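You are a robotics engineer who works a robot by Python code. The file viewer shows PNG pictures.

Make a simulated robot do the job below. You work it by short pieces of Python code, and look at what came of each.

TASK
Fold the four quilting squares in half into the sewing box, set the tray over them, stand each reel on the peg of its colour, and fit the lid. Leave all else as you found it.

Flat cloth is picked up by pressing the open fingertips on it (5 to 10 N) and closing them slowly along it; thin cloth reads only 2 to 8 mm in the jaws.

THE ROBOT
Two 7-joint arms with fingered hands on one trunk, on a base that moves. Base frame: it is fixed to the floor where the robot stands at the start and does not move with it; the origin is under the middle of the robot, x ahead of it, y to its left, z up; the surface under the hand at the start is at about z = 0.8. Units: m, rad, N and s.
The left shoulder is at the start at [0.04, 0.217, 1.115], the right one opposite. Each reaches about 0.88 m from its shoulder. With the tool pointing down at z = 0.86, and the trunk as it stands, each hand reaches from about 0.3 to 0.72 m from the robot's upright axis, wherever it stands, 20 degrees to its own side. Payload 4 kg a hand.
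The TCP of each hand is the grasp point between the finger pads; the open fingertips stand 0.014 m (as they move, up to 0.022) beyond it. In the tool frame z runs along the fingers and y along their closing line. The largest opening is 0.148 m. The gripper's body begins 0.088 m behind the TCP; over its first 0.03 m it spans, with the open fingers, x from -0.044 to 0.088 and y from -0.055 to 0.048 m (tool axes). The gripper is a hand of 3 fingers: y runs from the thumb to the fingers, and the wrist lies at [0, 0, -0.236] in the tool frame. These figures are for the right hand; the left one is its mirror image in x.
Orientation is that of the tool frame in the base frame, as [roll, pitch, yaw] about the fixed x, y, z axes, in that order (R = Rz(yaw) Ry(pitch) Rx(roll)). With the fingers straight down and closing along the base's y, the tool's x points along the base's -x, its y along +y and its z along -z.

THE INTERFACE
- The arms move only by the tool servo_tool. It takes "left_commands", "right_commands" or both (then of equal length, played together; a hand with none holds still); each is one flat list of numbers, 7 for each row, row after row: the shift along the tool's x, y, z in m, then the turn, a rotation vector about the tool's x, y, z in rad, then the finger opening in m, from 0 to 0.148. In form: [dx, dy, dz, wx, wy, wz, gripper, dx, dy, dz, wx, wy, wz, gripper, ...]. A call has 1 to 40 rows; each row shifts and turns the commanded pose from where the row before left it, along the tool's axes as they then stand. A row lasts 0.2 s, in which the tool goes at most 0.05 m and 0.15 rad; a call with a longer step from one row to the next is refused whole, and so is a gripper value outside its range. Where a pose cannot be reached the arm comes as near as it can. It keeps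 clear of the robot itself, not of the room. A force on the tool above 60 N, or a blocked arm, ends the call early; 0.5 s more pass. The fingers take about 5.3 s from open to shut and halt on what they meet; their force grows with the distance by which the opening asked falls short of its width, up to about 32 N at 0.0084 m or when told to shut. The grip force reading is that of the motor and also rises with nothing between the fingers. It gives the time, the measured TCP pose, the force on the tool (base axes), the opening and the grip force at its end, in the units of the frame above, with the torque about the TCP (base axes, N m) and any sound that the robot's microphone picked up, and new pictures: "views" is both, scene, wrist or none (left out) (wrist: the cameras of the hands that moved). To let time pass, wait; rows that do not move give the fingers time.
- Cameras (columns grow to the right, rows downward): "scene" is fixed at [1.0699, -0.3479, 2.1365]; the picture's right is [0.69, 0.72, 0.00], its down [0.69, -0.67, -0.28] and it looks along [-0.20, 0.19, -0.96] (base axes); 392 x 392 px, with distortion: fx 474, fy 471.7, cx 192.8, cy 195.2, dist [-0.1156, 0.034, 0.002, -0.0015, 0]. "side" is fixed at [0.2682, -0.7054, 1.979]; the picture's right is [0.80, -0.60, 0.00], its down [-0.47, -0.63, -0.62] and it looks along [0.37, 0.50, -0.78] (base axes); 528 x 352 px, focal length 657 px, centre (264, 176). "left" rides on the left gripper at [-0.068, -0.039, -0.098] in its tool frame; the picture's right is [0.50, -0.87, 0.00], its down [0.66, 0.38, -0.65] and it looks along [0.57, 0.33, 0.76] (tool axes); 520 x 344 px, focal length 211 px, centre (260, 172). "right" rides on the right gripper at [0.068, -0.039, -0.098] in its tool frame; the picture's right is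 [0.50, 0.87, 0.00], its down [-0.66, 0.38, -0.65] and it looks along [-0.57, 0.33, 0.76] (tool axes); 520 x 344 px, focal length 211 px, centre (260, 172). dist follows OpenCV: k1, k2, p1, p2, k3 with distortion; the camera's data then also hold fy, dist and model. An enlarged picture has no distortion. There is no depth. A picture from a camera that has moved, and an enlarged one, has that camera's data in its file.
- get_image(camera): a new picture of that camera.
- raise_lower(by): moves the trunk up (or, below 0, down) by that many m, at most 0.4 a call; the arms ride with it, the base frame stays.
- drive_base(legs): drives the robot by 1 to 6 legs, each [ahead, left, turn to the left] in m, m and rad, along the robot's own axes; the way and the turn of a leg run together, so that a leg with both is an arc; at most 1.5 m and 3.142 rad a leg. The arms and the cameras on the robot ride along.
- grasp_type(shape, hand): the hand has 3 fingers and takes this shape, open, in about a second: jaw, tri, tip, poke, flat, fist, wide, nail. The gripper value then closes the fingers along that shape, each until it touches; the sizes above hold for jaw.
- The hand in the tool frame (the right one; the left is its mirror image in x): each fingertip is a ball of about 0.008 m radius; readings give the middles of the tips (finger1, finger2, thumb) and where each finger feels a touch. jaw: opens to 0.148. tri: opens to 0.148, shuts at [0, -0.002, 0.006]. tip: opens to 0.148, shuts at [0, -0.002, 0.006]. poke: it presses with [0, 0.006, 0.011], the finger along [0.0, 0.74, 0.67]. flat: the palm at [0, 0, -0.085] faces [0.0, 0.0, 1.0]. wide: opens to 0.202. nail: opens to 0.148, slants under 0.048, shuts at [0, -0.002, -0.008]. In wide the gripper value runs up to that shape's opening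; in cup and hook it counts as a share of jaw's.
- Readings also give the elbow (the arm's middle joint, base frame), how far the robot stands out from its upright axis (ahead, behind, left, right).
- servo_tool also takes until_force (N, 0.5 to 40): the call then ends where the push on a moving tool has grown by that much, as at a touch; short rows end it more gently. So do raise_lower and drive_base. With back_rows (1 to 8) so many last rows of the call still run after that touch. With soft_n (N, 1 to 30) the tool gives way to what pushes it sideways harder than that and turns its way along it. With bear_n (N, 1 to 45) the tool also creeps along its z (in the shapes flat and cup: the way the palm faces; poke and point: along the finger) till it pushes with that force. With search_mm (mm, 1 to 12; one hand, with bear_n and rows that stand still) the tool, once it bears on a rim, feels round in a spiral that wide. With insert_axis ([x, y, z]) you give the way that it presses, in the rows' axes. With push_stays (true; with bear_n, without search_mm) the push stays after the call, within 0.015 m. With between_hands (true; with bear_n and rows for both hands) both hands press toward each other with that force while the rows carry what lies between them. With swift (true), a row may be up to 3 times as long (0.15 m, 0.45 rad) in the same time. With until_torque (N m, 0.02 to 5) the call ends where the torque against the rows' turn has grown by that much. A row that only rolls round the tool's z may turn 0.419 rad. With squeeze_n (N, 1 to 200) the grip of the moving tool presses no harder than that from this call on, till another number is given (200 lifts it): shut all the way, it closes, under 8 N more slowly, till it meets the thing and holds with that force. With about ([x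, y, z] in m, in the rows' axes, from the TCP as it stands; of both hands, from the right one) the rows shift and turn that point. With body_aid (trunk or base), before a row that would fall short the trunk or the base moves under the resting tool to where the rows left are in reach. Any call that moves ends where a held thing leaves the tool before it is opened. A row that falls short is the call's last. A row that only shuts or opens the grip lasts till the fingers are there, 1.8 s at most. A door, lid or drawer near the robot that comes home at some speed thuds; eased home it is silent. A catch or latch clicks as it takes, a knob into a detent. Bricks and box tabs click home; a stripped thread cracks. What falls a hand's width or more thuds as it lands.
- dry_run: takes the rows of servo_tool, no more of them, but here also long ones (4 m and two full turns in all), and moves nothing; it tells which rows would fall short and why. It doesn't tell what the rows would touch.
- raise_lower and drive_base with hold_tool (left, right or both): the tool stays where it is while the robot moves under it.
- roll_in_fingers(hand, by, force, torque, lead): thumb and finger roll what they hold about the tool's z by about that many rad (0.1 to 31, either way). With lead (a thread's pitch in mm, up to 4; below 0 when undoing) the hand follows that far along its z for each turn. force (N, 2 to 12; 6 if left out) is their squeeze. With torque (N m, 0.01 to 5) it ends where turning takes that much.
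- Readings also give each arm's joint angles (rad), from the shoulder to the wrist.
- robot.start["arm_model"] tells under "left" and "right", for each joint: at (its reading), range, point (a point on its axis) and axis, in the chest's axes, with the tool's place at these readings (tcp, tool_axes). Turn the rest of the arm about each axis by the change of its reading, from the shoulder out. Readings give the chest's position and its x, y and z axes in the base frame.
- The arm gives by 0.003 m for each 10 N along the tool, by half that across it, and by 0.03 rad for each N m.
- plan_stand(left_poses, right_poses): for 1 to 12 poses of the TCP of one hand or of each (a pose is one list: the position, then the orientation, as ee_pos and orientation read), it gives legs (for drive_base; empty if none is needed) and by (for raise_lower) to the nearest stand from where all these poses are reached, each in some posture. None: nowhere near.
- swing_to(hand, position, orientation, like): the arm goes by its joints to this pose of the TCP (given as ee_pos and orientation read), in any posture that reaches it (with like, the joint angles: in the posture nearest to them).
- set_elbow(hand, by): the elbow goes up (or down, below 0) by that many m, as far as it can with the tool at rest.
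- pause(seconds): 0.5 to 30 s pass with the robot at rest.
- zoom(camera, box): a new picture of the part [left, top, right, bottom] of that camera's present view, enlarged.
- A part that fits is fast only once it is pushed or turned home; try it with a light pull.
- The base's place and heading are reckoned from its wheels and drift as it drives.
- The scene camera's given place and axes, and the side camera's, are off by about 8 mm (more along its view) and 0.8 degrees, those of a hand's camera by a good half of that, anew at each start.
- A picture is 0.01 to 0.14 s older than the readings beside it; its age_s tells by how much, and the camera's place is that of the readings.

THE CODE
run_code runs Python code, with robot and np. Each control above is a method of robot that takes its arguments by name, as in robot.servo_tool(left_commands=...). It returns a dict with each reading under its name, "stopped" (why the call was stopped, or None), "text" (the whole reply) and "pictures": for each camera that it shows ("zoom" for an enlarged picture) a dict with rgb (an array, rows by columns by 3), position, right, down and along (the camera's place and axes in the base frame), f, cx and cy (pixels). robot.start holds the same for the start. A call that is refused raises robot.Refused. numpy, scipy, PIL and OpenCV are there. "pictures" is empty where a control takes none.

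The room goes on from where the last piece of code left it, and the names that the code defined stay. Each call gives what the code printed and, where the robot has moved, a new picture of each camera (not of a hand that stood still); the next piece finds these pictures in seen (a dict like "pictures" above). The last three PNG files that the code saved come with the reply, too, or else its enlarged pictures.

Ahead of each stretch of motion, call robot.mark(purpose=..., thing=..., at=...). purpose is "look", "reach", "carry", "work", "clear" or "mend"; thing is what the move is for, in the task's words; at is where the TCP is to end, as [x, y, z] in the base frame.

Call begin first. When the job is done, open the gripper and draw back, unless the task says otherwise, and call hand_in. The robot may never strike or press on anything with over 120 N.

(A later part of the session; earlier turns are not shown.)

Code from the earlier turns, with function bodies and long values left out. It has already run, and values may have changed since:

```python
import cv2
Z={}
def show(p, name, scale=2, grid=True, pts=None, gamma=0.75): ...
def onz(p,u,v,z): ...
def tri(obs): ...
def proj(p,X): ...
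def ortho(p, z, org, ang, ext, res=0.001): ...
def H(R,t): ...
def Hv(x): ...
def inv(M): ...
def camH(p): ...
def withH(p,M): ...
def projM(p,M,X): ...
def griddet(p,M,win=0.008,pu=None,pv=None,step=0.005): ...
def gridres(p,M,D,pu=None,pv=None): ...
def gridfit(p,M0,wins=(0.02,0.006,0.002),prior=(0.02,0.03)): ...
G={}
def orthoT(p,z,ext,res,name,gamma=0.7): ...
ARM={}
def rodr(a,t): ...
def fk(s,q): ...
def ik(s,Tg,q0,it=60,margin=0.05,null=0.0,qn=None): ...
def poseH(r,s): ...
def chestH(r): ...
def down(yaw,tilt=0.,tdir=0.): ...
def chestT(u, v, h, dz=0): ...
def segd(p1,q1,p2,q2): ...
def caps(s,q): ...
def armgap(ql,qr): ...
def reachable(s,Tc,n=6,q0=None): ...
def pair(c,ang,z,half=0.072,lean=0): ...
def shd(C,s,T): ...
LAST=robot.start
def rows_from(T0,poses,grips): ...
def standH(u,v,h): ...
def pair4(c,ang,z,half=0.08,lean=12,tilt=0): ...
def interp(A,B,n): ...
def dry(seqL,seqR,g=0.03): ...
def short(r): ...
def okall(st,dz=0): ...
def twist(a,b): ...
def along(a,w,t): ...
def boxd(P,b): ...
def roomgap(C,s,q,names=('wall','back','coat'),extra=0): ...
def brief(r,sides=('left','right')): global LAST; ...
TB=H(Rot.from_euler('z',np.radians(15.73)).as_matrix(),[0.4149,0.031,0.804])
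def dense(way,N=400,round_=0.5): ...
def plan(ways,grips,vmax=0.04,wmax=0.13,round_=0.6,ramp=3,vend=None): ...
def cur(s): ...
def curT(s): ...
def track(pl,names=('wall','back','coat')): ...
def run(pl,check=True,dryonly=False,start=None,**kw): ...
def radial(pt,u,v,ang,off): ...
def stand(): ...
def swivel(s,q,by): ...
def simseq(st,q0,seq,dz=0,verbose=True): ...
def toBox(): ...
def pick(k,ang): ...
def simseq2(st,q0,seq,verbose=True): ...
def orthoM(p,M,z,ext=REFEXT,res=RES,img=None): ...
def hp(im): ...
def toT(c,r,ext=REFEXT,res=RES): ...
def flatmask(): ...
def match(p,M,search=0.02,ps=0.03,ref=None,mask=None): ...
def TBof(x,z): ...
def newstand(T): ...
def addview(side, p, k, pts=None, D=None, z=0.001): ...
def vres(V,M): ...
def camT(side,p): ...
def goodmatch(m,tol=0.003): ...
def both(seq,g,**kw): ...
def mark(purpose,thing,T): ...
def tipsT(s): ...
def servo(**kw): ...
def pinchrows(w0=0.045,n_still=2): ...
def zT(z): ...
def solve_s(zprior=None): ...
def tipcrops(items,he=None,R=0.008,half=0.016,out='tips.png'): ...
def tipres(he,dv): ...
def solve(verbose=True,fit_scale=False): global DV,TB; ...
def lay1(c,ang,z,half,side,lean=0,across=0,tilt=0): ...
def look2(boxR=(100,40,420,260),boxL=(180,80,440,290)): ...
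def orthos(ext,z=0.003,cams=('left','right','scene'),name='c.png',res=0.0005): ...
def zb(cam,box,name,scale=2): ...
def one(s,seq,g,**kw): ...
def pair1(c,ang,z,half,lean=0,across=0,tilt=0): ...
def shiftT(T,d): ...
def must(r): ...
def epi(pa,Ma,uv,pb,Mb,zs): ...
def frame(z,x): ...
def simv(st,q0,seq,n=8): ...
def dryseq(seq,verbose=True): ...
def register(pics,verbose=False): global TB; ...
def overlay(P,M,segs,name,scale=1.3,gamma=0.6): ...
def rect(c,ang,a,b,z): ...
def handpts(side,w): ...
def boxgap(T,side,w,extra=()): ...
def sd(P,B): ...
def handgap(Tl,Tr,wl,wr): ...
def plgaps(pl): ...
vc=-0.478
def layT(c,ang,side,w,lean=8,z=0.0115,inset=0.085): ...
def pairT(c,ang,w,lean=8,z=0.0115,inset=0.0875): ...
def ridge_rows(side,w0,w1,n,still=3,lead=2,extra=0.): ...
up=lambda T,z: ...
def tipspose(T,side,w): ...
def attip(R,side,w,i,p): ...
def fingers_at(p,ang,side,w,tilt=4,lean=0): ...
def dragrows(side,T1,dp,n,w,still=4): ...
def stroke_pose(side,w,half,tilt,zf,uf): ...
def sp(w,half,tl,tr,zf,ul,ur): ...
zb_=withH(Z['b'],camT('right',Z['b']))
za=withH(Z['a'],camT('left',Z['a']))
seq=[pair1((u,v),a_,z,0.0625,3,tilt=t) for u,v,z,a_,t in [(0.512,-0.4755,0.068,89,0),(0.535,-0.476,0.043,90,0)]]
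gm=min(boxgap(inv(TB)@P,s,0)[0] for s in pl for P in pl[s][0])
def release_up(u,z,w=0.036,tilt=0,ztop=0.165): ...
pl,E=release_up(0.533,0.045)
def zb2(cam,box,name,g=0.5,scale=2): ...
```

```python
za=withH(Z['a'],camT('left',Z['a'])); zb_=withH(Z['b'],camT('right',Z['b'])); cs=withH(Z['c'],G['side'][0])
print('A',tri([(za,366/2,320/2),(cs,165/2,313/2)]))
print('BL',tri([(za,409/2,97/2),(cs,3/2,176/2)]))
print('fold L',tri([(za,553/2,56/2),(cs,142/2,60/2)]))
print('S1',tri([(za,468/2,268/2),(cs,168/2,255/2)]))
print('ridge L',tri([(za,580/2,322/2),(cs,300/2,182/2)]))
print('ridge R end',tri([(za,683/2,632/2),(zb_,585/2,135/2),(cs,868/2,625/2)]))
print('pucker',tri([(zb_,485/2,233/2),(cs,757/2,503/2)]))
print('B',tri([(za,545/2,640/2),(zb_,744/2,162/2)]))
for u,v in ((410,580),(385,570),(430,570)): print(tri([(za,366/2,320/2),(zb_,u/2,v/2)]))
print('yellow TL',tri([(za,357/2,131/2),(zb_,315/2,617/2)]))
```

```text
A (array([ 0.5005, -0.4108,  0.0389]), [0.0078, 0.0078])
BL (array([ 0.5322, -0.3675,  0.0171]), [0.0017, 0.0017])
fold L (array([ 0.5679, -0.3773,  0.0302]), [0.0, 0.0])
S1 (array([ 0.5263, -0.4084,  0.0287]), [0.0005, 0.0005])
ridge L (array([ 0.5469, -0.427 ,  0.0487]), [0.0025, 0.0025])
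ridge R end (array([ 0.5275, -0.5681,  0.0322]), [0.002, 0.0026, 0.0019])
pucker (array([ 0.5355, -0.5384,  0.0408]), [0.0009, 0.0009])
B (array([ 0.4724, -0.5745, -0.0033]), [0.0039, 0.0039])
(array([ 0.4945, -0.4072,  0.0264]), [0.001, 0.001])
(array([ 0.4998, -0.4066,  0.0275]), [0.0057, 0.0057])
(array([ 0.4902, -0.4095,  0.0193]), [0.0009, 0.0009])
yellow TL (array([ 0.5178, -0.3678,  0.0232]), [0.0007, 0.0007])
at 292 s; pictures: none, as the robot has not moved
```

```python
def L_(p,ang,lean=0,tilt=0): return lay1(p[:2],ang,p[2],0,'left',lean,tilt=tilt)
def R_(p,ang,lean=0,tilt=0): return lay1(p[:2],ang,p[2],0,'right',lean,tilt=tilt)
def back(T,d): return H(T[:3,:3],T[:3,3]-d*T[:3,2])
st=stand(); q0={s:LAST[s+'_joint angles'] for s in ARM}
G1=L_((0.5355,-0.536,0.035),90,0,8); print(boxgap(G1,'left',0.034))
for aR,aL,P in ((115,140,(0.33,-0.47)),(130,150,(0.36,-0.48)),(100,130,(0.36,-0.45))):
    print('---',aR,aL,P)
    QR=R_((P[0],P[1],0.25),aR,75); QL=L_((P[0],P[1],0.24),aL,75)
    seq=[('over',(L_((0.53,-0.53,0.16),90,0,4),R_((0.52,-0.70,0.24),105,35))),('pinch',(G1,R_((0.52,-0.70,0.24),105,35))),('lift',(L_((0.50,-0.53,0.36),100,0),R_((0.52,-0.70,0.24),105,35))),
     ('hang',(L_((P[0]-0.01,P[1]+0.015,0.36),aR,0),back(QR,0.07))),('grabR',(L_((P[0]-0.01,P[1]+0.015,0.36),aR,0),QR)),
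     ('swap',(back(QL,0.10),R_((P[0]+0.015,P[1]-0.01,0.36),aL,5))),('grabL',(QL,R_((P[0]+0.015,P[1]-0.01,0.36),aL,5))),
     ('level',pair1((0.42,-0.48),115,0.33,0.063,3)),('box',pair1((0.56,vc),90,0.33,0.063,3)),('in',pair1((0.57,vc),90,0.2,0.063,3))]
    simv(st,q0,seq,6); print(short(dryseq(seq,False)))
```

```text
(0.0053, 'l-')
--- 115 140 (0.33, -0.47)
over 0.0 0.0 gap 0.115 arm 0.021 [ 1.65  0.32 -1.41  1.64 -2.22  2.08 -0.2 ] [ 1.71  0.8  -1.18  2.45  2.1  -1.58 -0.38]
pinch 0.0 0.0 gap 0.201 arm 0.061 [ 1.39  0.35 -1.44  1.73 -2.4   1.87 -0.06] [ 1.71  0.8  -1.18  2.45  2.1  -1.58 -0.38]
lift 0.0 0.0 gap 0.201 arm 0.075 [ 2.1   0.26 -1.48  1.31 -2.05  2.44 -0.43] [ 1.71  0.8  -1.18  2.45  2.1  -1.58 -0.38]
hang 0.0 0.007 gap 0.15 arm 0.085 [ 2.19  0.76 -1.51  1.72 -2.06  2.57 -0.34] [ 1.22  0.26 -1.11  2.39  1.02 -1.34 -0.35]
grabR 0.0 0.0 gap 0.134 arm 0.071 [ 2.19  0.76 -1.51  1.72 -2.06  2.57 -0.34] [ 1.18  0.11 -1.16  2.18  0.91 -1.26 -0.46]
swap 0.0 0.003 gap 0.111 arm 0.025 [ 1.    1.42 -0.86  1.68 -0.86  1.62 -0.25] [ 2.1  -0.35 -1.3   0.86  2.81 -2.35 -0.97]
grabL 0.0 0.003 gap 0.225 arm 0.08 [ 0.98  1.32 -0.89  1.92 -0.83  1.23  0.  ] [ 2.1  -0.35 -1.3   0.86  2.81 -2.35 -0.97]
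level 0.0 0.0 gap 0.155 arm -0.011 [ 2.08  0.63 -1.57  1.49 -2.02  2.4  -0.35] [ 2.05 -0.02 -1.42  1.29  2.79 -2.22 -0.57]
box 0.0 0.0 gap 0.113 arm -0.012 [ 2.05  0.02 -1.84  0.5  -1.99  2.42 -1.25] [ 2.07  0.13 -1.55  1.18  2.78 -2.22 -0.42]
in 0.0 0.0 gap 0.089 arm -0.004 [ 1.81  0.18 -1.65  0.9  -2.02  2.1  -0.8 ] [ 1.81  0.21 -1.53  1.44  2.44 -2.01 -0.41]
every row is in reach
--- 130 150 (0.36, -0.48)
over 0.0 0.0 gap 0.115 arm 0.021 [ 1.65  0.32 -1.41  1.64 -2.22  2.08 -0.2 ] [ 1.71  0.8  -1.18  2.45  2.1  -1.58 -0.38]
pinch 0.0 0.0 gap 0.201 arm 0.061 [ 1.39  0.35 -1.44  1.73 -2.4   1.87 -0.06] [ 1.71  0.8  -1.18  2.45  2.1  -1.58 -0.38]
lift 0.0 0.0 gap 0.201 arm 0.075 [ 2.1   0.26 -1.48  1.31 -2.05  2.44 -0.43] [ 1.71  0.8  -1.18  2.45  2.1  -1.58 -0.38]
hang 0.0 0.0 gap 0.148 arm 0.086 [ 2.14  0.68 -1.46  1.68 -2.1   2.59 -0.05] [ 1.11  0.38 -0.91  2.17  1.53 -1.04 -1.13]
grabR 0.0 0.0 gap 0.148 arm 0.071 [ 2.14  0.68 -1.46  1.68 -2.1   2.59 -0.05] [ 1.09  0.2  -0.97  2.04  1.39 -1.05 -1.12]
swap 0.0 0.003 gap 0.116 arm 0.025 [ 0.37  1.49 -0.24  1.92 -0.76  1.23  0.  ] [ 2.01 -0.3  -1.16  0.91  2.81 -2.53 -0.99]
grabL 0.0 0.003 gap 0.197 arm 0.079 [ 0.64  1.22 -0.45  2.09 -1.1   1.03  0.43] [ 2.01 -0.3  -1.16  0.91  2.81 -2.53 -0.99]
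level 0.0 0.002 gap 0.152 arm -0.011 [ 2.06  0.63 -1.52  1.49 -2.08  2.45 -0.37] [ 2.03 -0.02 -1.38  1.29  2.79 -2.27 -0.52]
box 0.0 0.0 gap 0.112 arm -0.012 [ 2.04  0.02 -1.8   0.5  -2.04  2.44 -1.26] [ 2.04  0.13 -1.51  1.18  2.77 -2.27 -0.37]
in 0.0 0.0 gap 0.087 arm -0.004 [ 1.8   0.18 -1.61  0.9  -2.07  2.13 -0.81] [ 1.78  0.21 -1.48  1.44  2.44 -2.08 -0.36]
every row is in reach
--- 100 130 (0.36, -0.45)
over 0.0 0.0 gap 0.115 arm 0.021 [ 1.65  0.32 -1.41  1.64 -2.22  2.08 -0.2 ] [ 1.71  0.8  -1.18  2.45  2.1  -1.58 -0.38]
pinch 0.0 0.0 gap 0.201 arm 0.061 [ 1.39  0.35 -1.44  1.73 -2.4   1.87 -0.06] [ 1.71  0.8  -1.18  2.45  2.1  -1.58 -0.38]
lift 0.0 0.0 gap 0.201 arm 0.075 [ 2.1   0.26 -1.48  1.31 -2.05  2.44 -0.43] [ 1.71  0.8  -1.18  2.45  2.1  -1.58 -0.38]
hang 0.0 0.013 gap 0.124 arm 0.085 [ 2.2   0.69 -1.59  1.59 -2.04  2.5  -0.65] [ 1.38  0.18 -1.3   2.42  0.89 -1.67  0.15]
grabR 0.0 0.0 gap 0.118 arm 0.071 [ 2.2   0.69 -1.59  1.59 -2.04  2.5  -0.65] [ 1.34  0.09 -1.34  2.17  0.75 -1.47  0.  ]
swap 0.0 0.005 gap 0.111 arm 0.025 [ 1.25  1.15 -1.02  1.34 -1.09  1.98 -0.43] [ 2.12 -0.35 -1.39  0.74  2.81 -2.3  -0.96]
grabL 0.0 0.005 gap 0.203 arm 0.08 [ 1.14  1.12 -0.99  1.66 -0.96  1.55 -0.16] [ 2.12 -0.35 -1.39  0.74  2.81 -2.3  -0.96]
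level 0.0 0.0 gap 0.158 arm -0.01 [ 2.11  0.63 -1.6   1.49 -1.98  2.36 -0.33] [ 2.07 -0.02 -1.44  1.29  2.79 -2.19 -0.6 ]
box 0.0 0.0 gap 0.114 arm -0.011 [ 2.05  0.02 -1.87  0.5  -1.95  2.41 -1.24] [ 2.08  0.13 -1.58  1.18  2.78 -2.19 -0.44]
in 0.0 0.0 gap 0.089 arm -0.004 [ 1.83  0.18 -1.68  0.9  -1.98  2.07 -0.79] [ 1.83  0.21 -1.57  1.44  2.44 -1.98 -0.43]
right hand would fall short: row 4 (row 4: joint 4 at its end (1 is at the shoulder); short by 0.166 m and 0.489 rad; another posture of the arm reaches the last pose; with body_aid the robot looks for a place from which the rows are in reach)
at 292 s; pictures: scene, side
```

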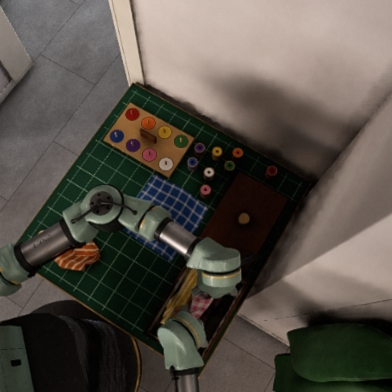

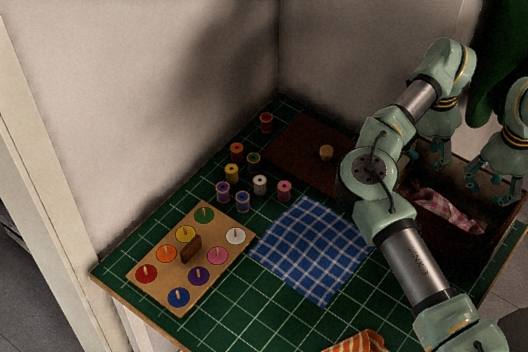

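```python
def gaps2(pl):
    C=chestH(LAST); q={s:np.array(LAST[s+'_joint angles']) for s in ARM}; n=len(next(iter(pl.values()))[0]); ag=[];hg=[]
    for i in range(n):
        T={s:(pl[s][0][i] if s in pl else cur(s)) for s in ARM}; w={s:(pl[s][1][i] if s in pl else LAST[s+'_grip_width']) for s in ARM}
        for s in ARM: q[s],_=ik(s,inv(C)@T[s],q[s],margin=0.02)
        ag.append(armgap(q['left'],q['right'])); hg.append(handgap(T['left'],T['right'],w['left'],w['right']))
    bg={s:min(boxgap(inv(TB)@T,s,g) for T,g in zip(*pl[s])) for s in pl}
    print('arm gap',round(min(ag),3),'hand gap',min(hg),'box',bg,'room',{s:v[2] for s,v in track(pl,('coat','back','wall')).items()},'rows',n)
    return min(ag),min(hg),min(b[0] for b in bg.values())
WR=R_((0.50,-0.70,0.26),130,55)
seq=[(L_((0.53,-0.44,0.17),90,3,2),R_((0.525,-0.62,0.21),105,20)),(L_((0.533,-0.53,0.15),90,0,6),WR),(up(G1,0.035),WR)]
pl=both(seq,0.035,vmax=0.03,wmax=0.12); gaps2(pl)
mark('mend','pink quilting square',G1)
g=gaps2(pl); assert g[1]>0.01 and g[2]>0.003
r=must(run(pl))
a=zb2('left',[100,40,420,300],'a'); b=zb2('right',[0,0,520,344],'b'); c=zb2('side',[400,150,528,250],'c')
```

```text
arm gap 0.009 hand gap 0.0369 box {'left': (0.0082, '-v'), 'right': (0.04, '-v')} room {'left': {'coat': 0.155, 'back': 0.051, 'wall': 0.359}, 'right': {'coat': 0.105, 'back': 0.145, 'wall': 0.528}} rows 14
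arm gap 0.009 hand gap 0.0369 box {'left': (0.0082, '-v'), 'right': (0.04, '-v')} room {'left': {'coat': 0.155, 'back': 0.051, 'wall': 0.359}, 'right': {'coat': 0.105, 'back': 0.145, 'wall': 0.528}} rows 14
14 rows
t 295.8 stopped: None | robot [0.8848, -0.801, 1.099]
  left pos [ 1.0896 -0.3447  0.8711] F [0.4, -0.1, -0.3] T [0.02, 0.06, 0.0] w 0.0348 gf 0.2 q [1.45, 0.347, -1.424, 1.745, -2.363, 1.922, -0.066] elb [0.783, -0.308, 1.076]
  right pos [ 1.1001 -0.5123  1.0607] F [-2.6, -0.2, 0.9] T [-0.08, -0.32, -0.17] w 0.0347 gf 0.0 q [1.25, 0.897, -0.782, 2.4, 2.171, -1.316, -1.164] elb [1.445, -0.775, 1.057]
  >> left joints allow a turn about the tool's z of: [3.142, -3.316]
  >> right joints allow a turn about the tool's z of: [5.411, -2.793]
  >> stops so far: 1
at 296 s; pictures: scene, right, left, side, a.png, b.png, c.png
```

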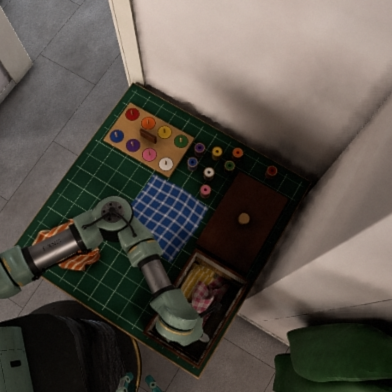

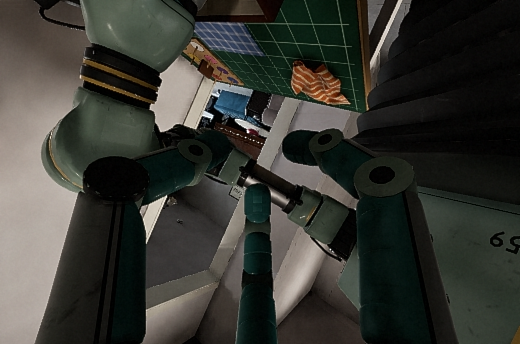

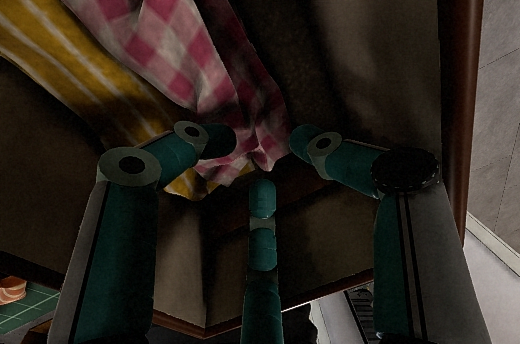

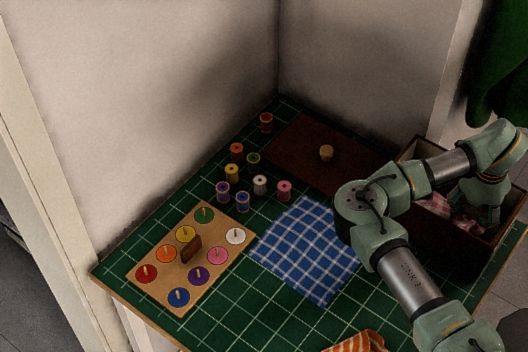

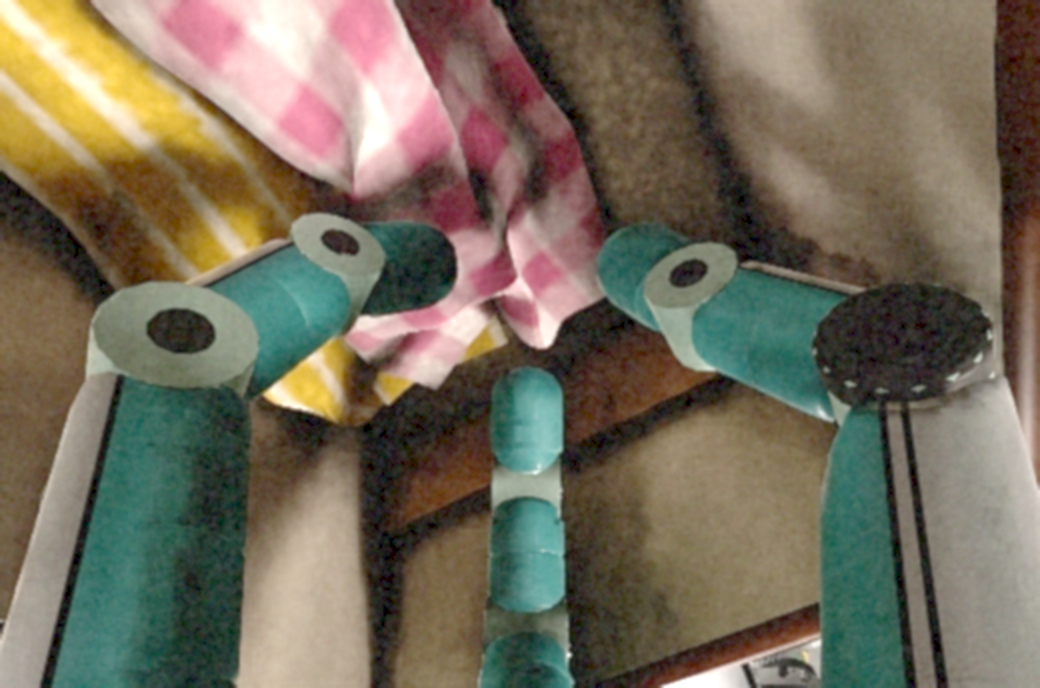

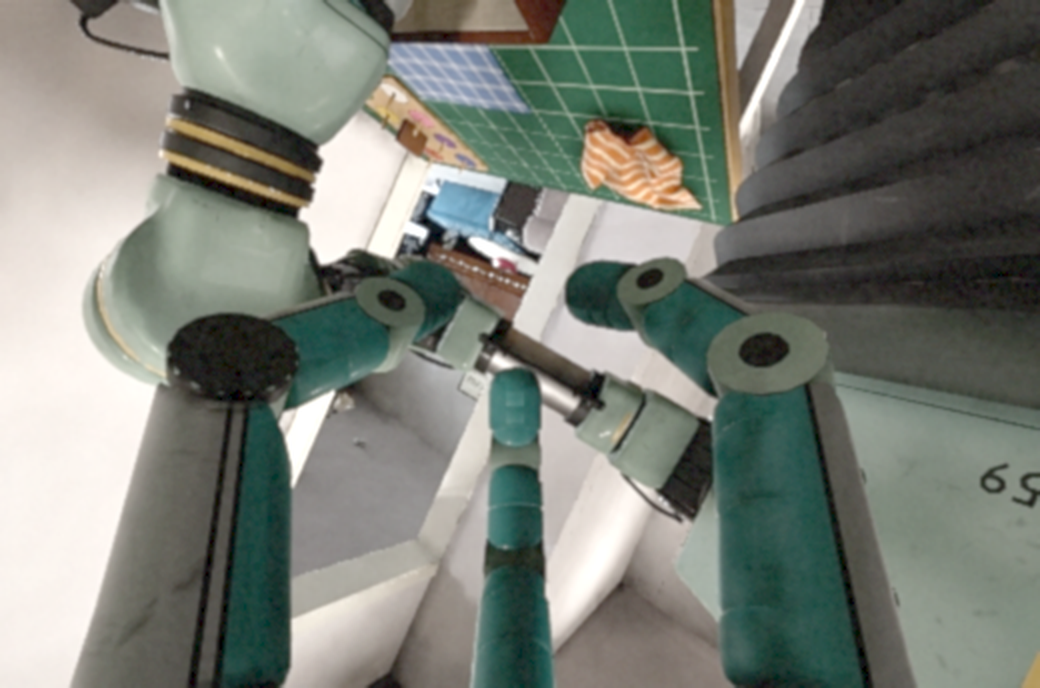

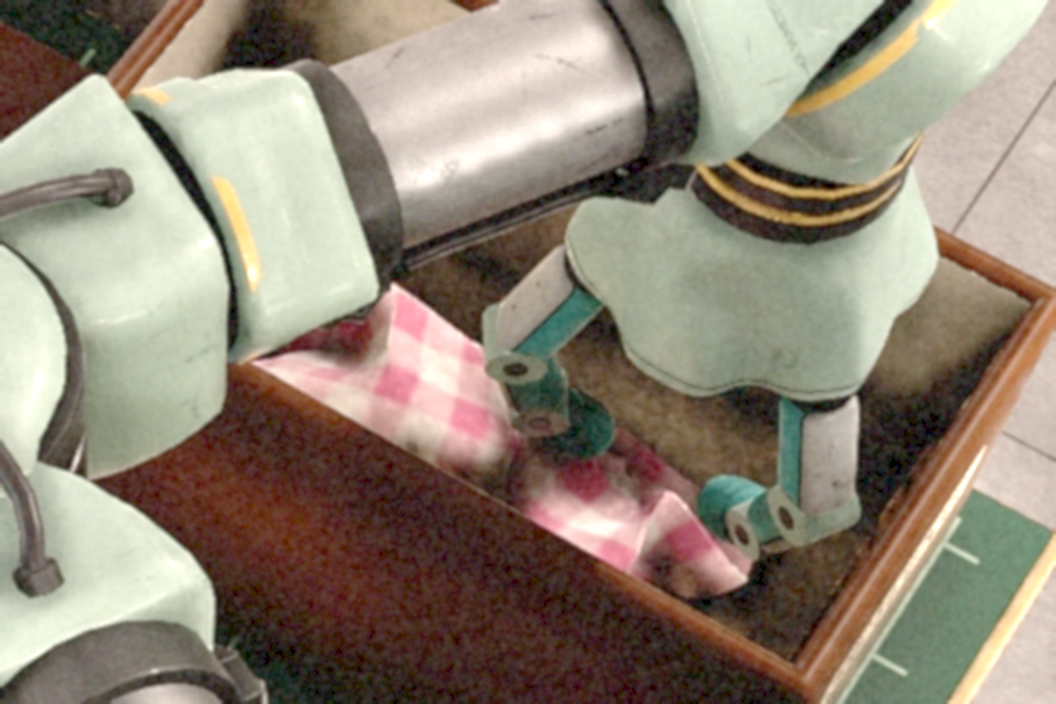

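```python
G1=L_((0.5315,-0.535,0.0345),90,0,5); print(boxgap(G1,'left',0.035))
pl=one('left',[H(G1[:3,:3],[0.531,-0.535,0.055]),G1],0.035,vmax=0.009,ramp=2)
P_,g_=pl['left']; pl['left']=(P_+[TB@G1]*10,g_+[0.035,0.029,0.023,0.017,0.011,0.005,0,0,0,0])
mark('mend','pink quilting square',G1)
r=must(run(pl,squeeze_n=10)); print(np.round(tipsT('left'),4).tolist())
a=zb2('left',[100,40,420,300],'a'); c=zb2('side',[400,150,528,250],'c')
```

```text
(0.0061, 'l-')
16 rows
t 302.0 stopped: None | robot [0.8848, -0.801, 1.099]
  left pos [ 1.0865 -0.3445  0.8345] F [0.3, 0.5, 0.4] T [-0.09, 0.07, 0.0] w 0.0088 gf 9.9 q [1.403, 0.333, -1.47, 1.702, -2.379, 1.894, -0.07] elb [0.787, -0.312, 1.058]
  >> left joints allow a turn about the tool's z of: [3.142, -3.316]
  >> stops so far: 1
[[0.5298, -0.5275, 0.0291], [0.5287, -0.5415, 0.0308], [0.539, -0.5347, 0.0317]]
at 303 s; pictures: scene, left, side, a.png, c.png
```

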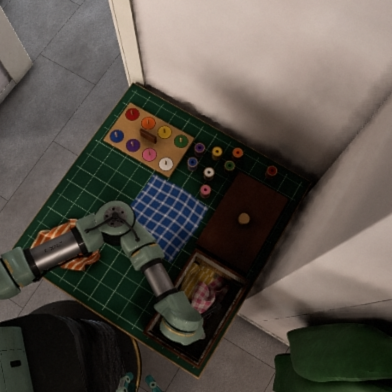

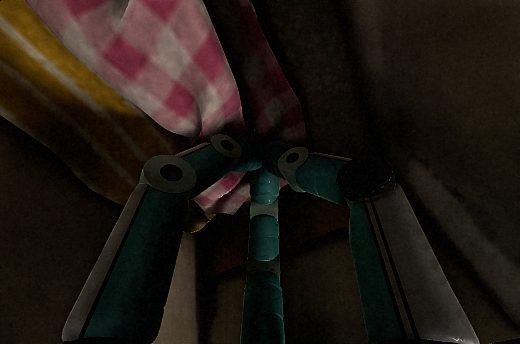

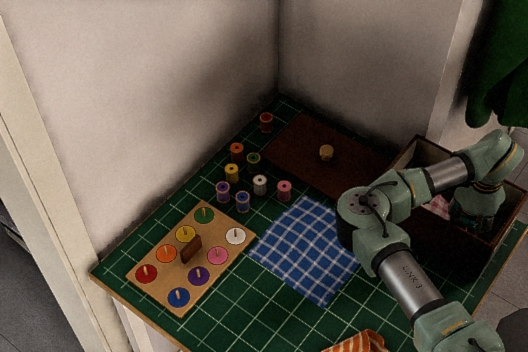

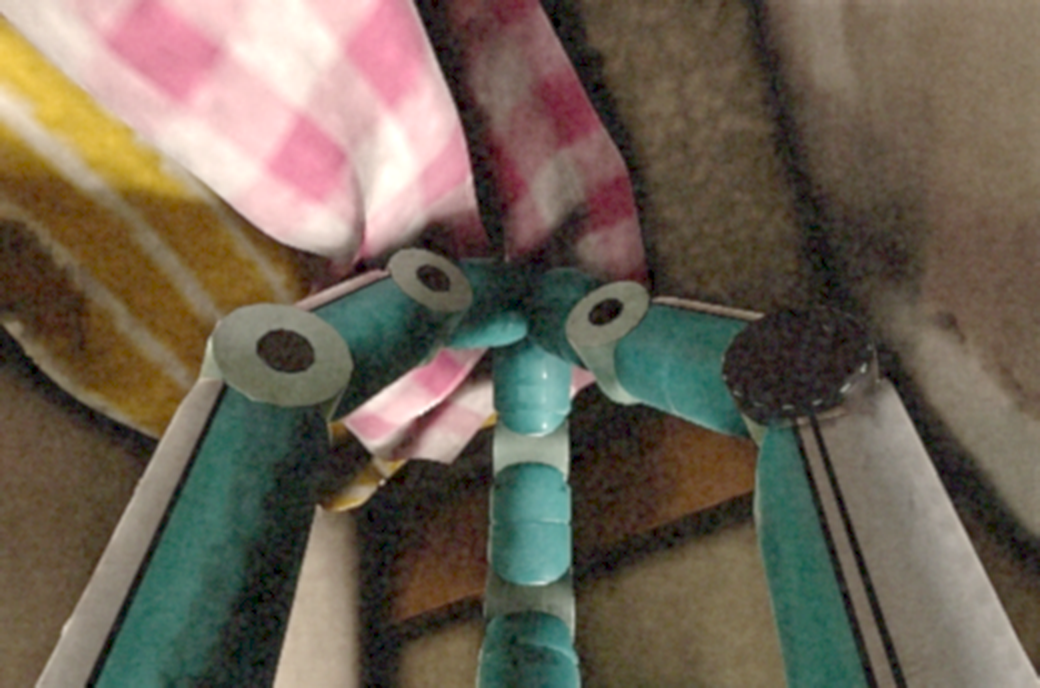

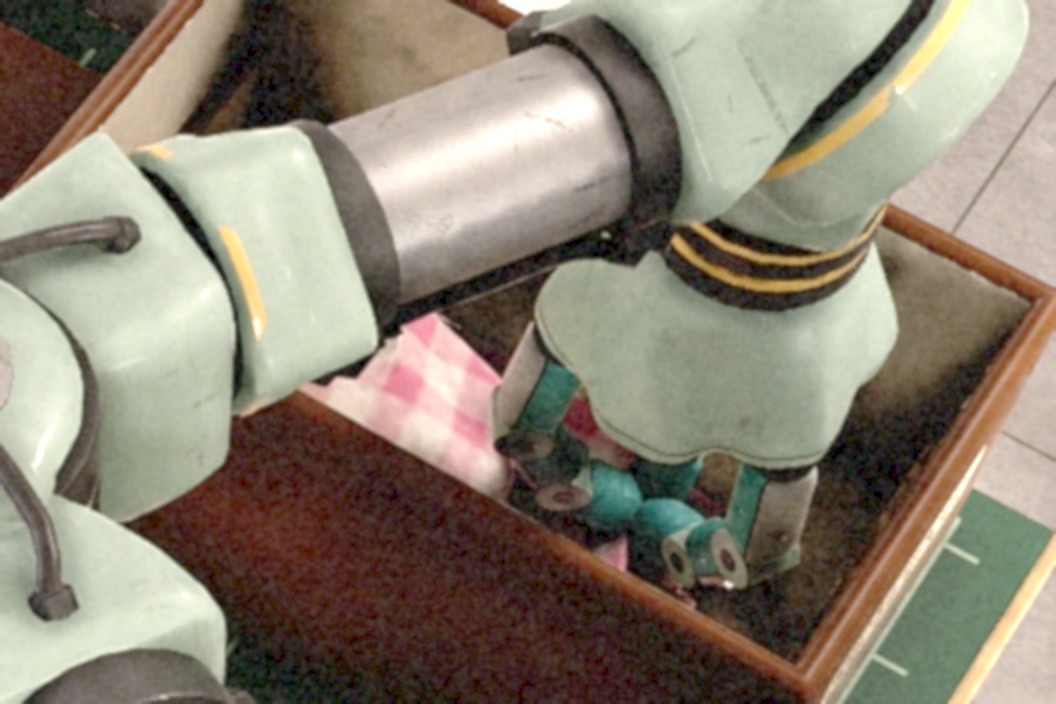

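```python
T0=curT('left'); pl=one('left',[up(T0,0.035)],0.0,vmax=0.009,ramp=2)
r=run(pl)
a=zb2('left',[100,40,420,300],'a'); c=zb2('side',[400,150,528,250],'c')
```

```text
5 rows
t 304.4 stopped: None | robot [0.8848, -0.801, 1.099]
  left pos [ 1.0864 -0.3451  0.8694] F [0.2, 0.8, -0.9] T [-0.13, 0.05, -0.01] w 0.0086 gf 9.8 q [1.471, 0.333, -1.452, 1.714, -2.334, 1.939, -0.08] elb [0.788, -0.309, 1.082]
  >> left joints allow a turn about the tool's z of: [3.142, -3.491]
  >> stops so far: 1
at 305 s; pictures: scene, left, side, a.png, c.png
```

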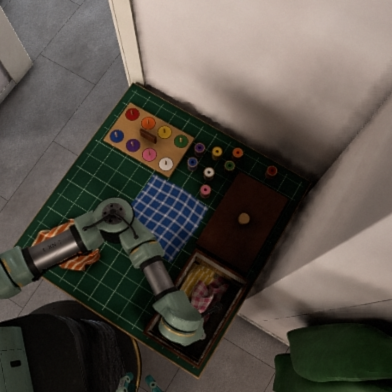

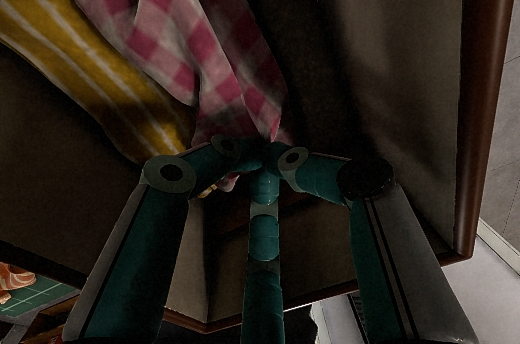

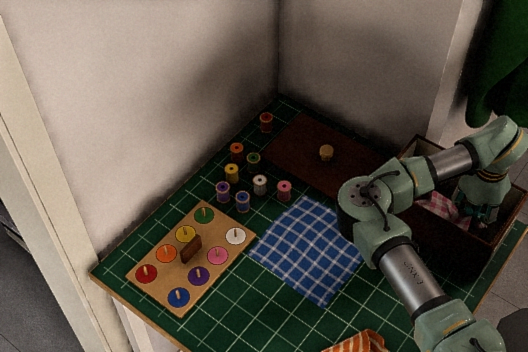

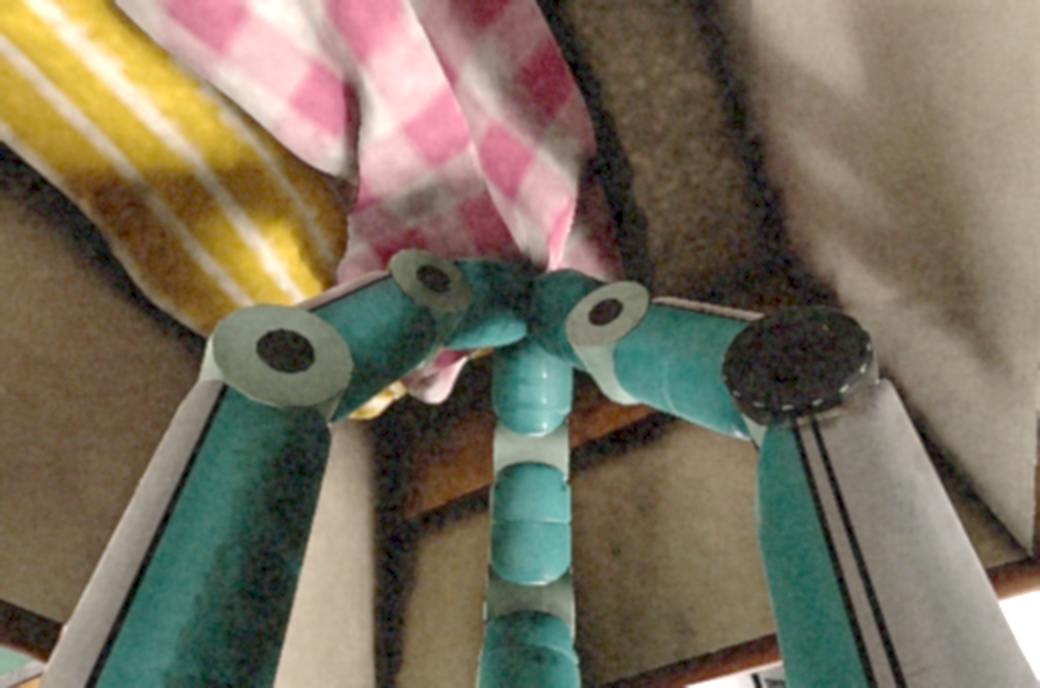

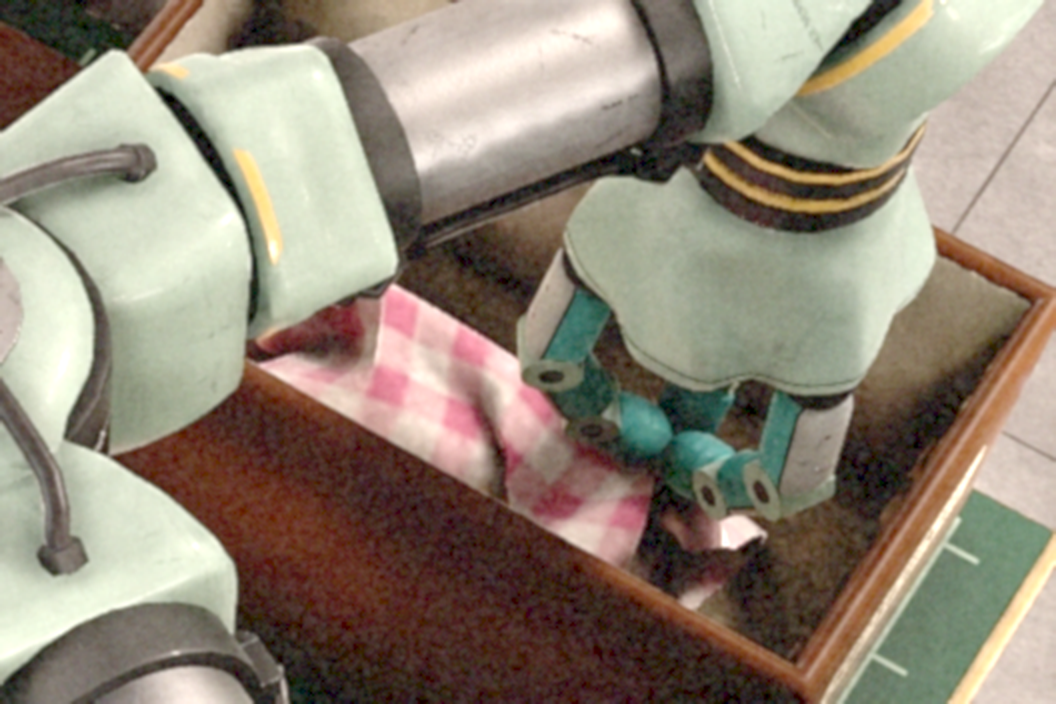

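```python
seq=[L_((0.527,-0.51,0.15),92,0,2),L_((0.52,-0.485,0.27),98,0,0)]
pl=one('left',seq,0.0,vmax=0.016,wmax=0.06,ramp=3); g=gaps2(pl); assert g[1]>0.01 and g[2]>0.003
mark('mend','pink quilting square',seq[-1])
r=run(pl)
a=zb2('left',[100,0,420,260],'a'); b=zb2('right',[0,0,400,260],'b'); c=zb2('side',[370,90,528,230],'c')
```

```text
arm gap 0.066 hand gap 0.1024 box {'left': (0.0171, '-v')} room {'left': {'coat': 0.165, 'back': 0.078, 'wall': 0.399}} rows 15
15 rows
t 308.0 stopped: None | robot [0.8848, -0.801, 1.099]
  left pos [ 1.0625 -0.3003  1.071 ] F [0.5, 0.3, -0.7] T [-0.04, 0.08, -0.01] w 0.0086 gf 9.7 q [1.918, 0.302, -1.497, 1.37, -2.101, 2.265, -0.387] elb [0.79, -0.33, 1.237]
  >> left joints allow a turn about the tool's z of: [2.618, -3.84]
  >> stops so far: 1
at 309 s; pictures: scene, left, side, a.png, b.png, c.png
```

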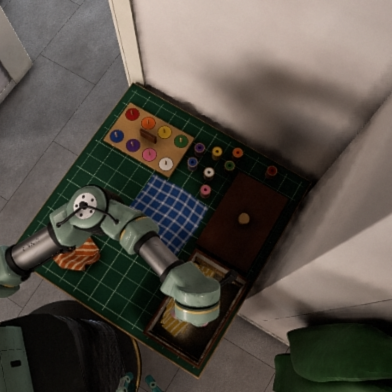

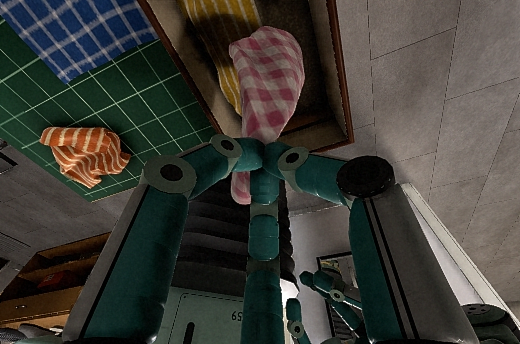

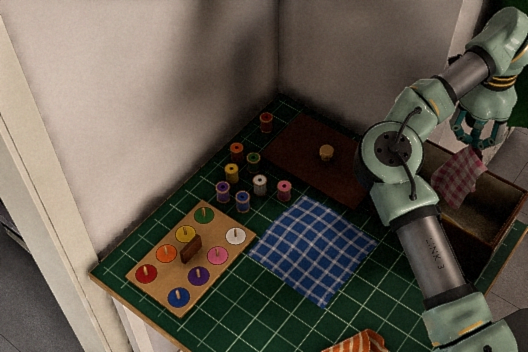

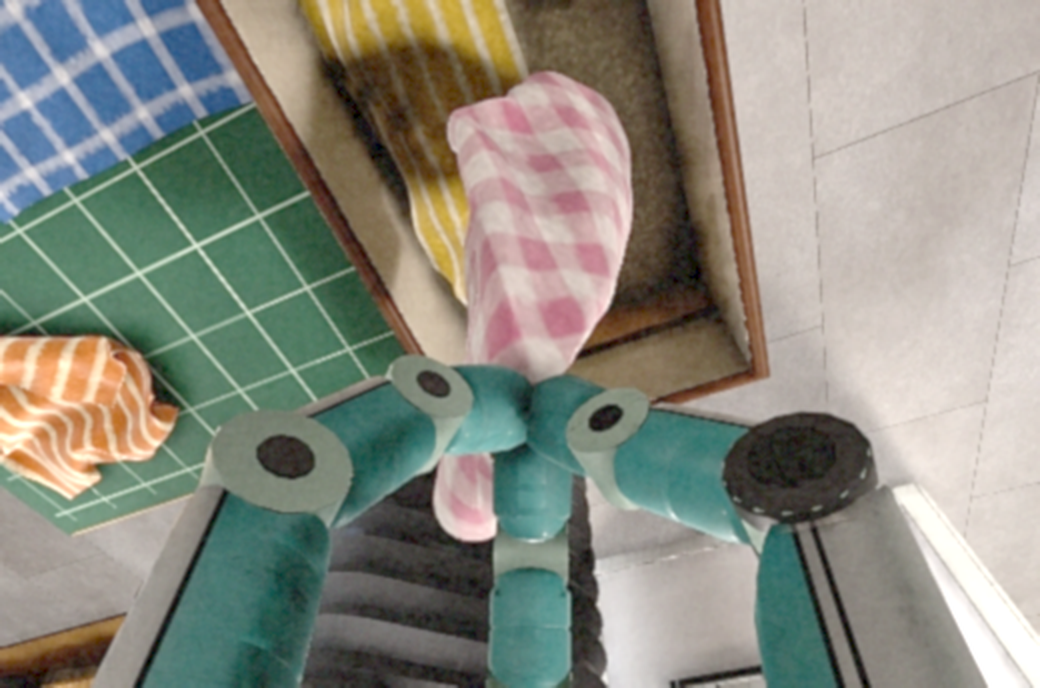

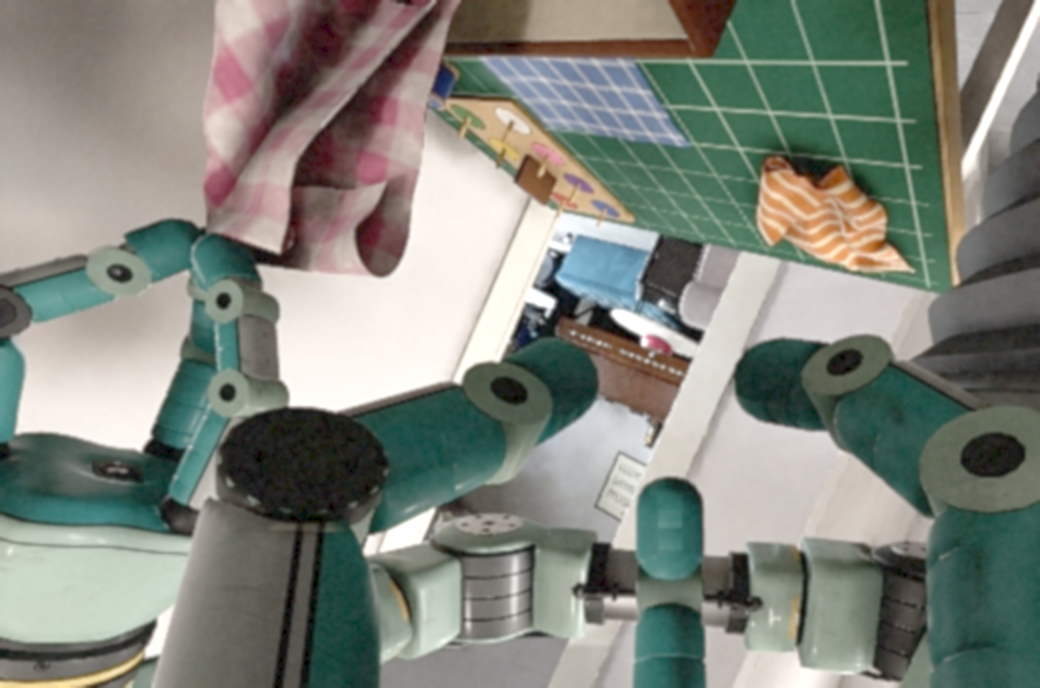

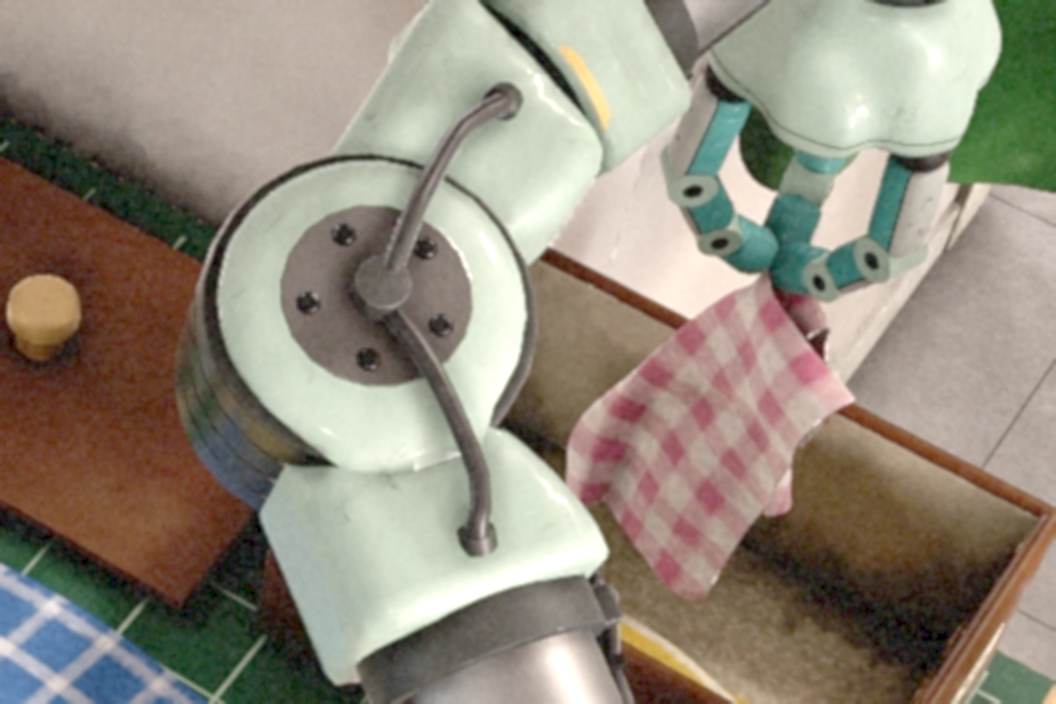

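```python
seq=[L_((0.50,-0.483,0.325),104,0,0),L_((0.37,-0.485,0.345),125,0,0)]
pl=one('left',seq,0.0,vmax=0.02,wmax=0.07,ramp=3); g=gaps2(pl); assert g[1]>0.01 and g[2]>0.003
mark('mend','pink quilting square',seq[-1])
r=run(pl)
a=zb2('left',[100,0,420,260],'a'); b=zb2('right',[100,60,360,240],'b'); c=zb2('side',[300,90,460,260],'c')
```

```text
arm gap 0.176 hand gap 0.1471 box {'left': (0.0824, 'back')} room {'left': {'coat': 0.166, 'back': 0.08, 'wall': 0.392}} rows 12
12 rows
t 311.9 stopped: None | robot [0.8848, -0.801, 1.099]
  left pos [ 0.9164 -0.3406  1.1451] F [0.6, 0.2, -0.6] T [-0.03, 0.1, 0.01] w 0.0086 gf 10.1 q [2.098, 0.637, -1.431, 1.73, -2.032, 2.498, 0.026] elb [0.658, -0.34, 1.273]
  >> left joints allow a turn about the tool's z of: [3.142, -3.142]
  >> stops so far: 1
at 313 s; pictures: scene, left, side, a.png, b.png, c.png
```

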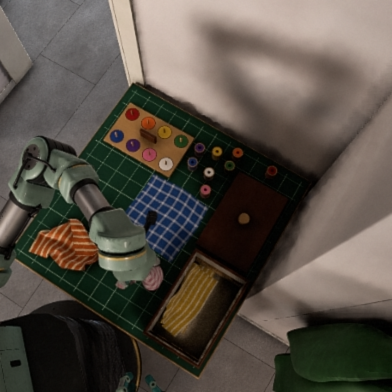

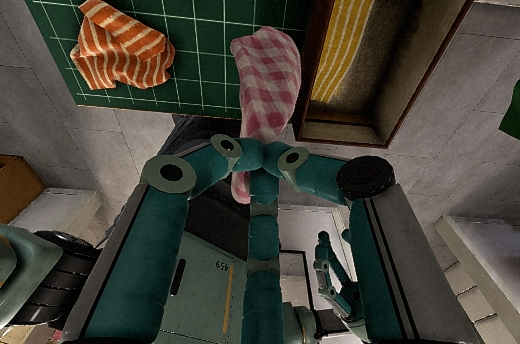

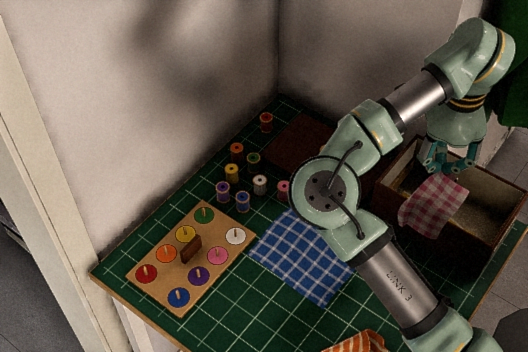

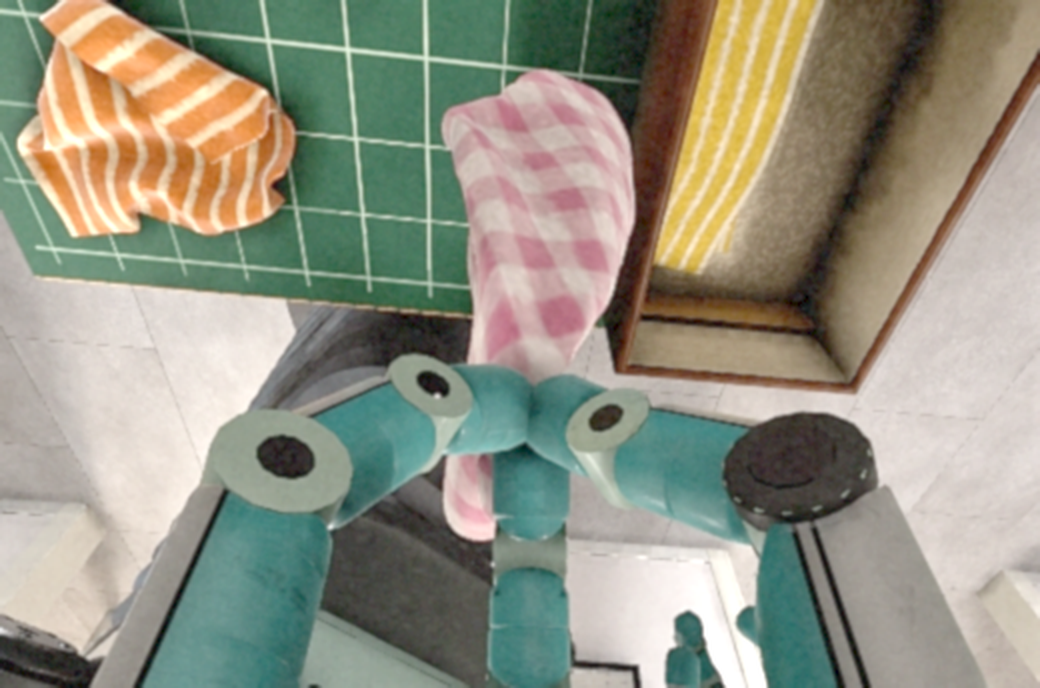

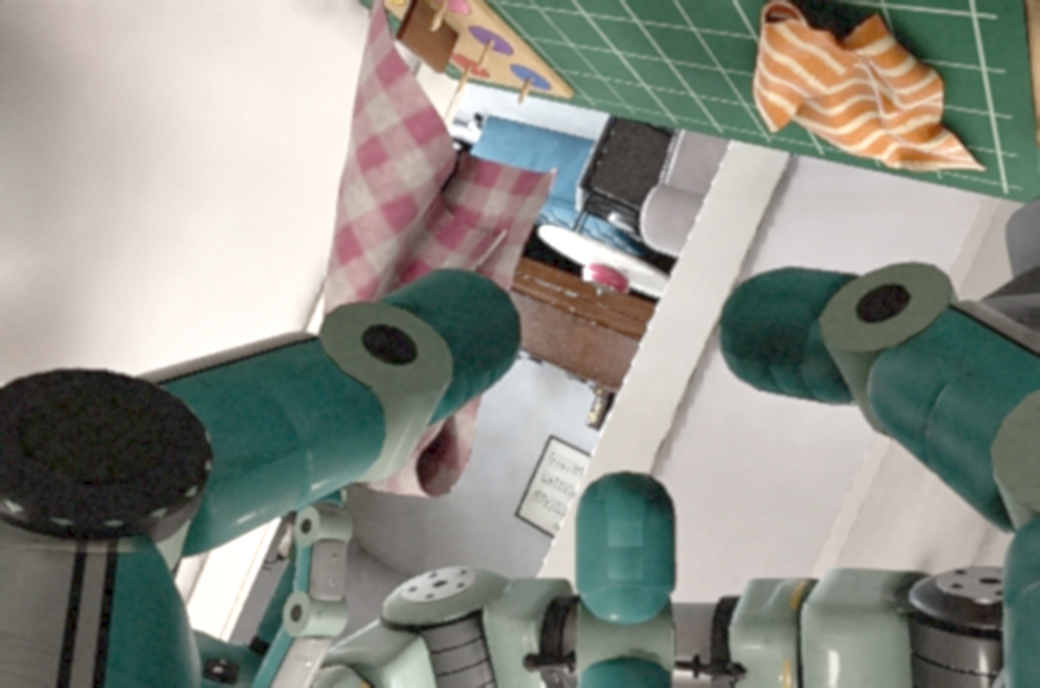

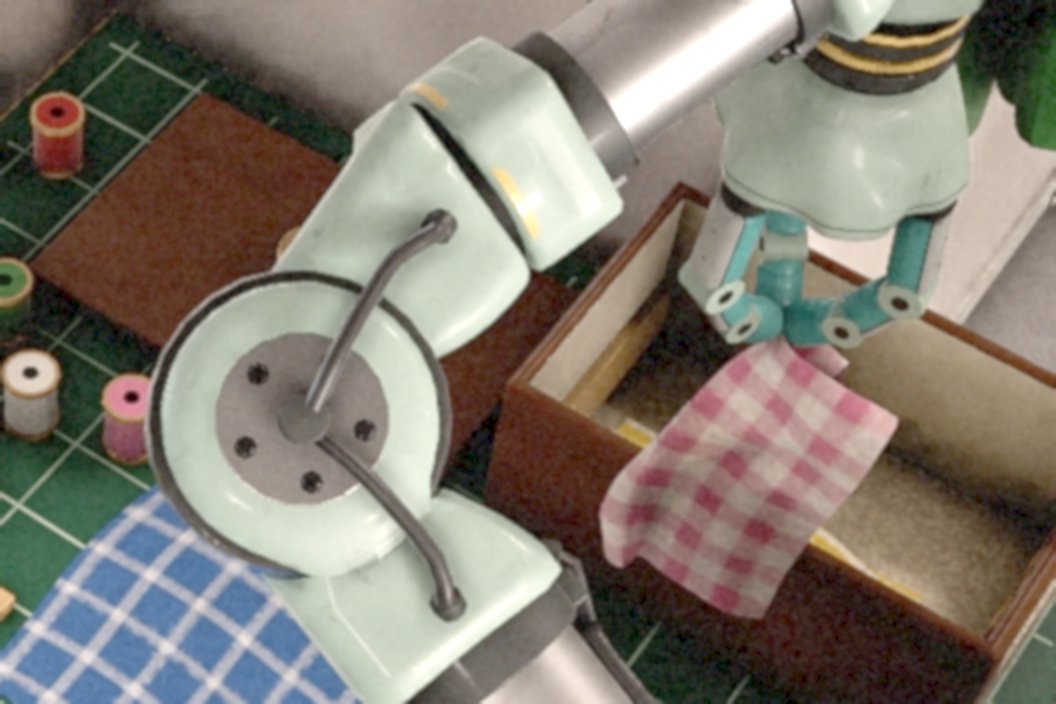

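```python
b=zb2('right',[130,40,280,210],'b',g=0.6); c=zb2('side',[380,160,470,250],'c',g=0.6); a=zb2('scene',[120,245,185,305],'a',g=0.6)
print(G['side'][0][:3,3],G['scene'][0][:3,3],camT('right',Z['b'])[:3,3],curT('left')[:3,3])
```

```text
[-0.3346 -0.6721  1.176 ] [ 0.5436 -0.5408  1.3637] [ 0.6045 -0.7622  0.2565] [ 0.3696 -0.4841  0.3448]
at 313 s; pictures: b.png, c.png, a.png
```

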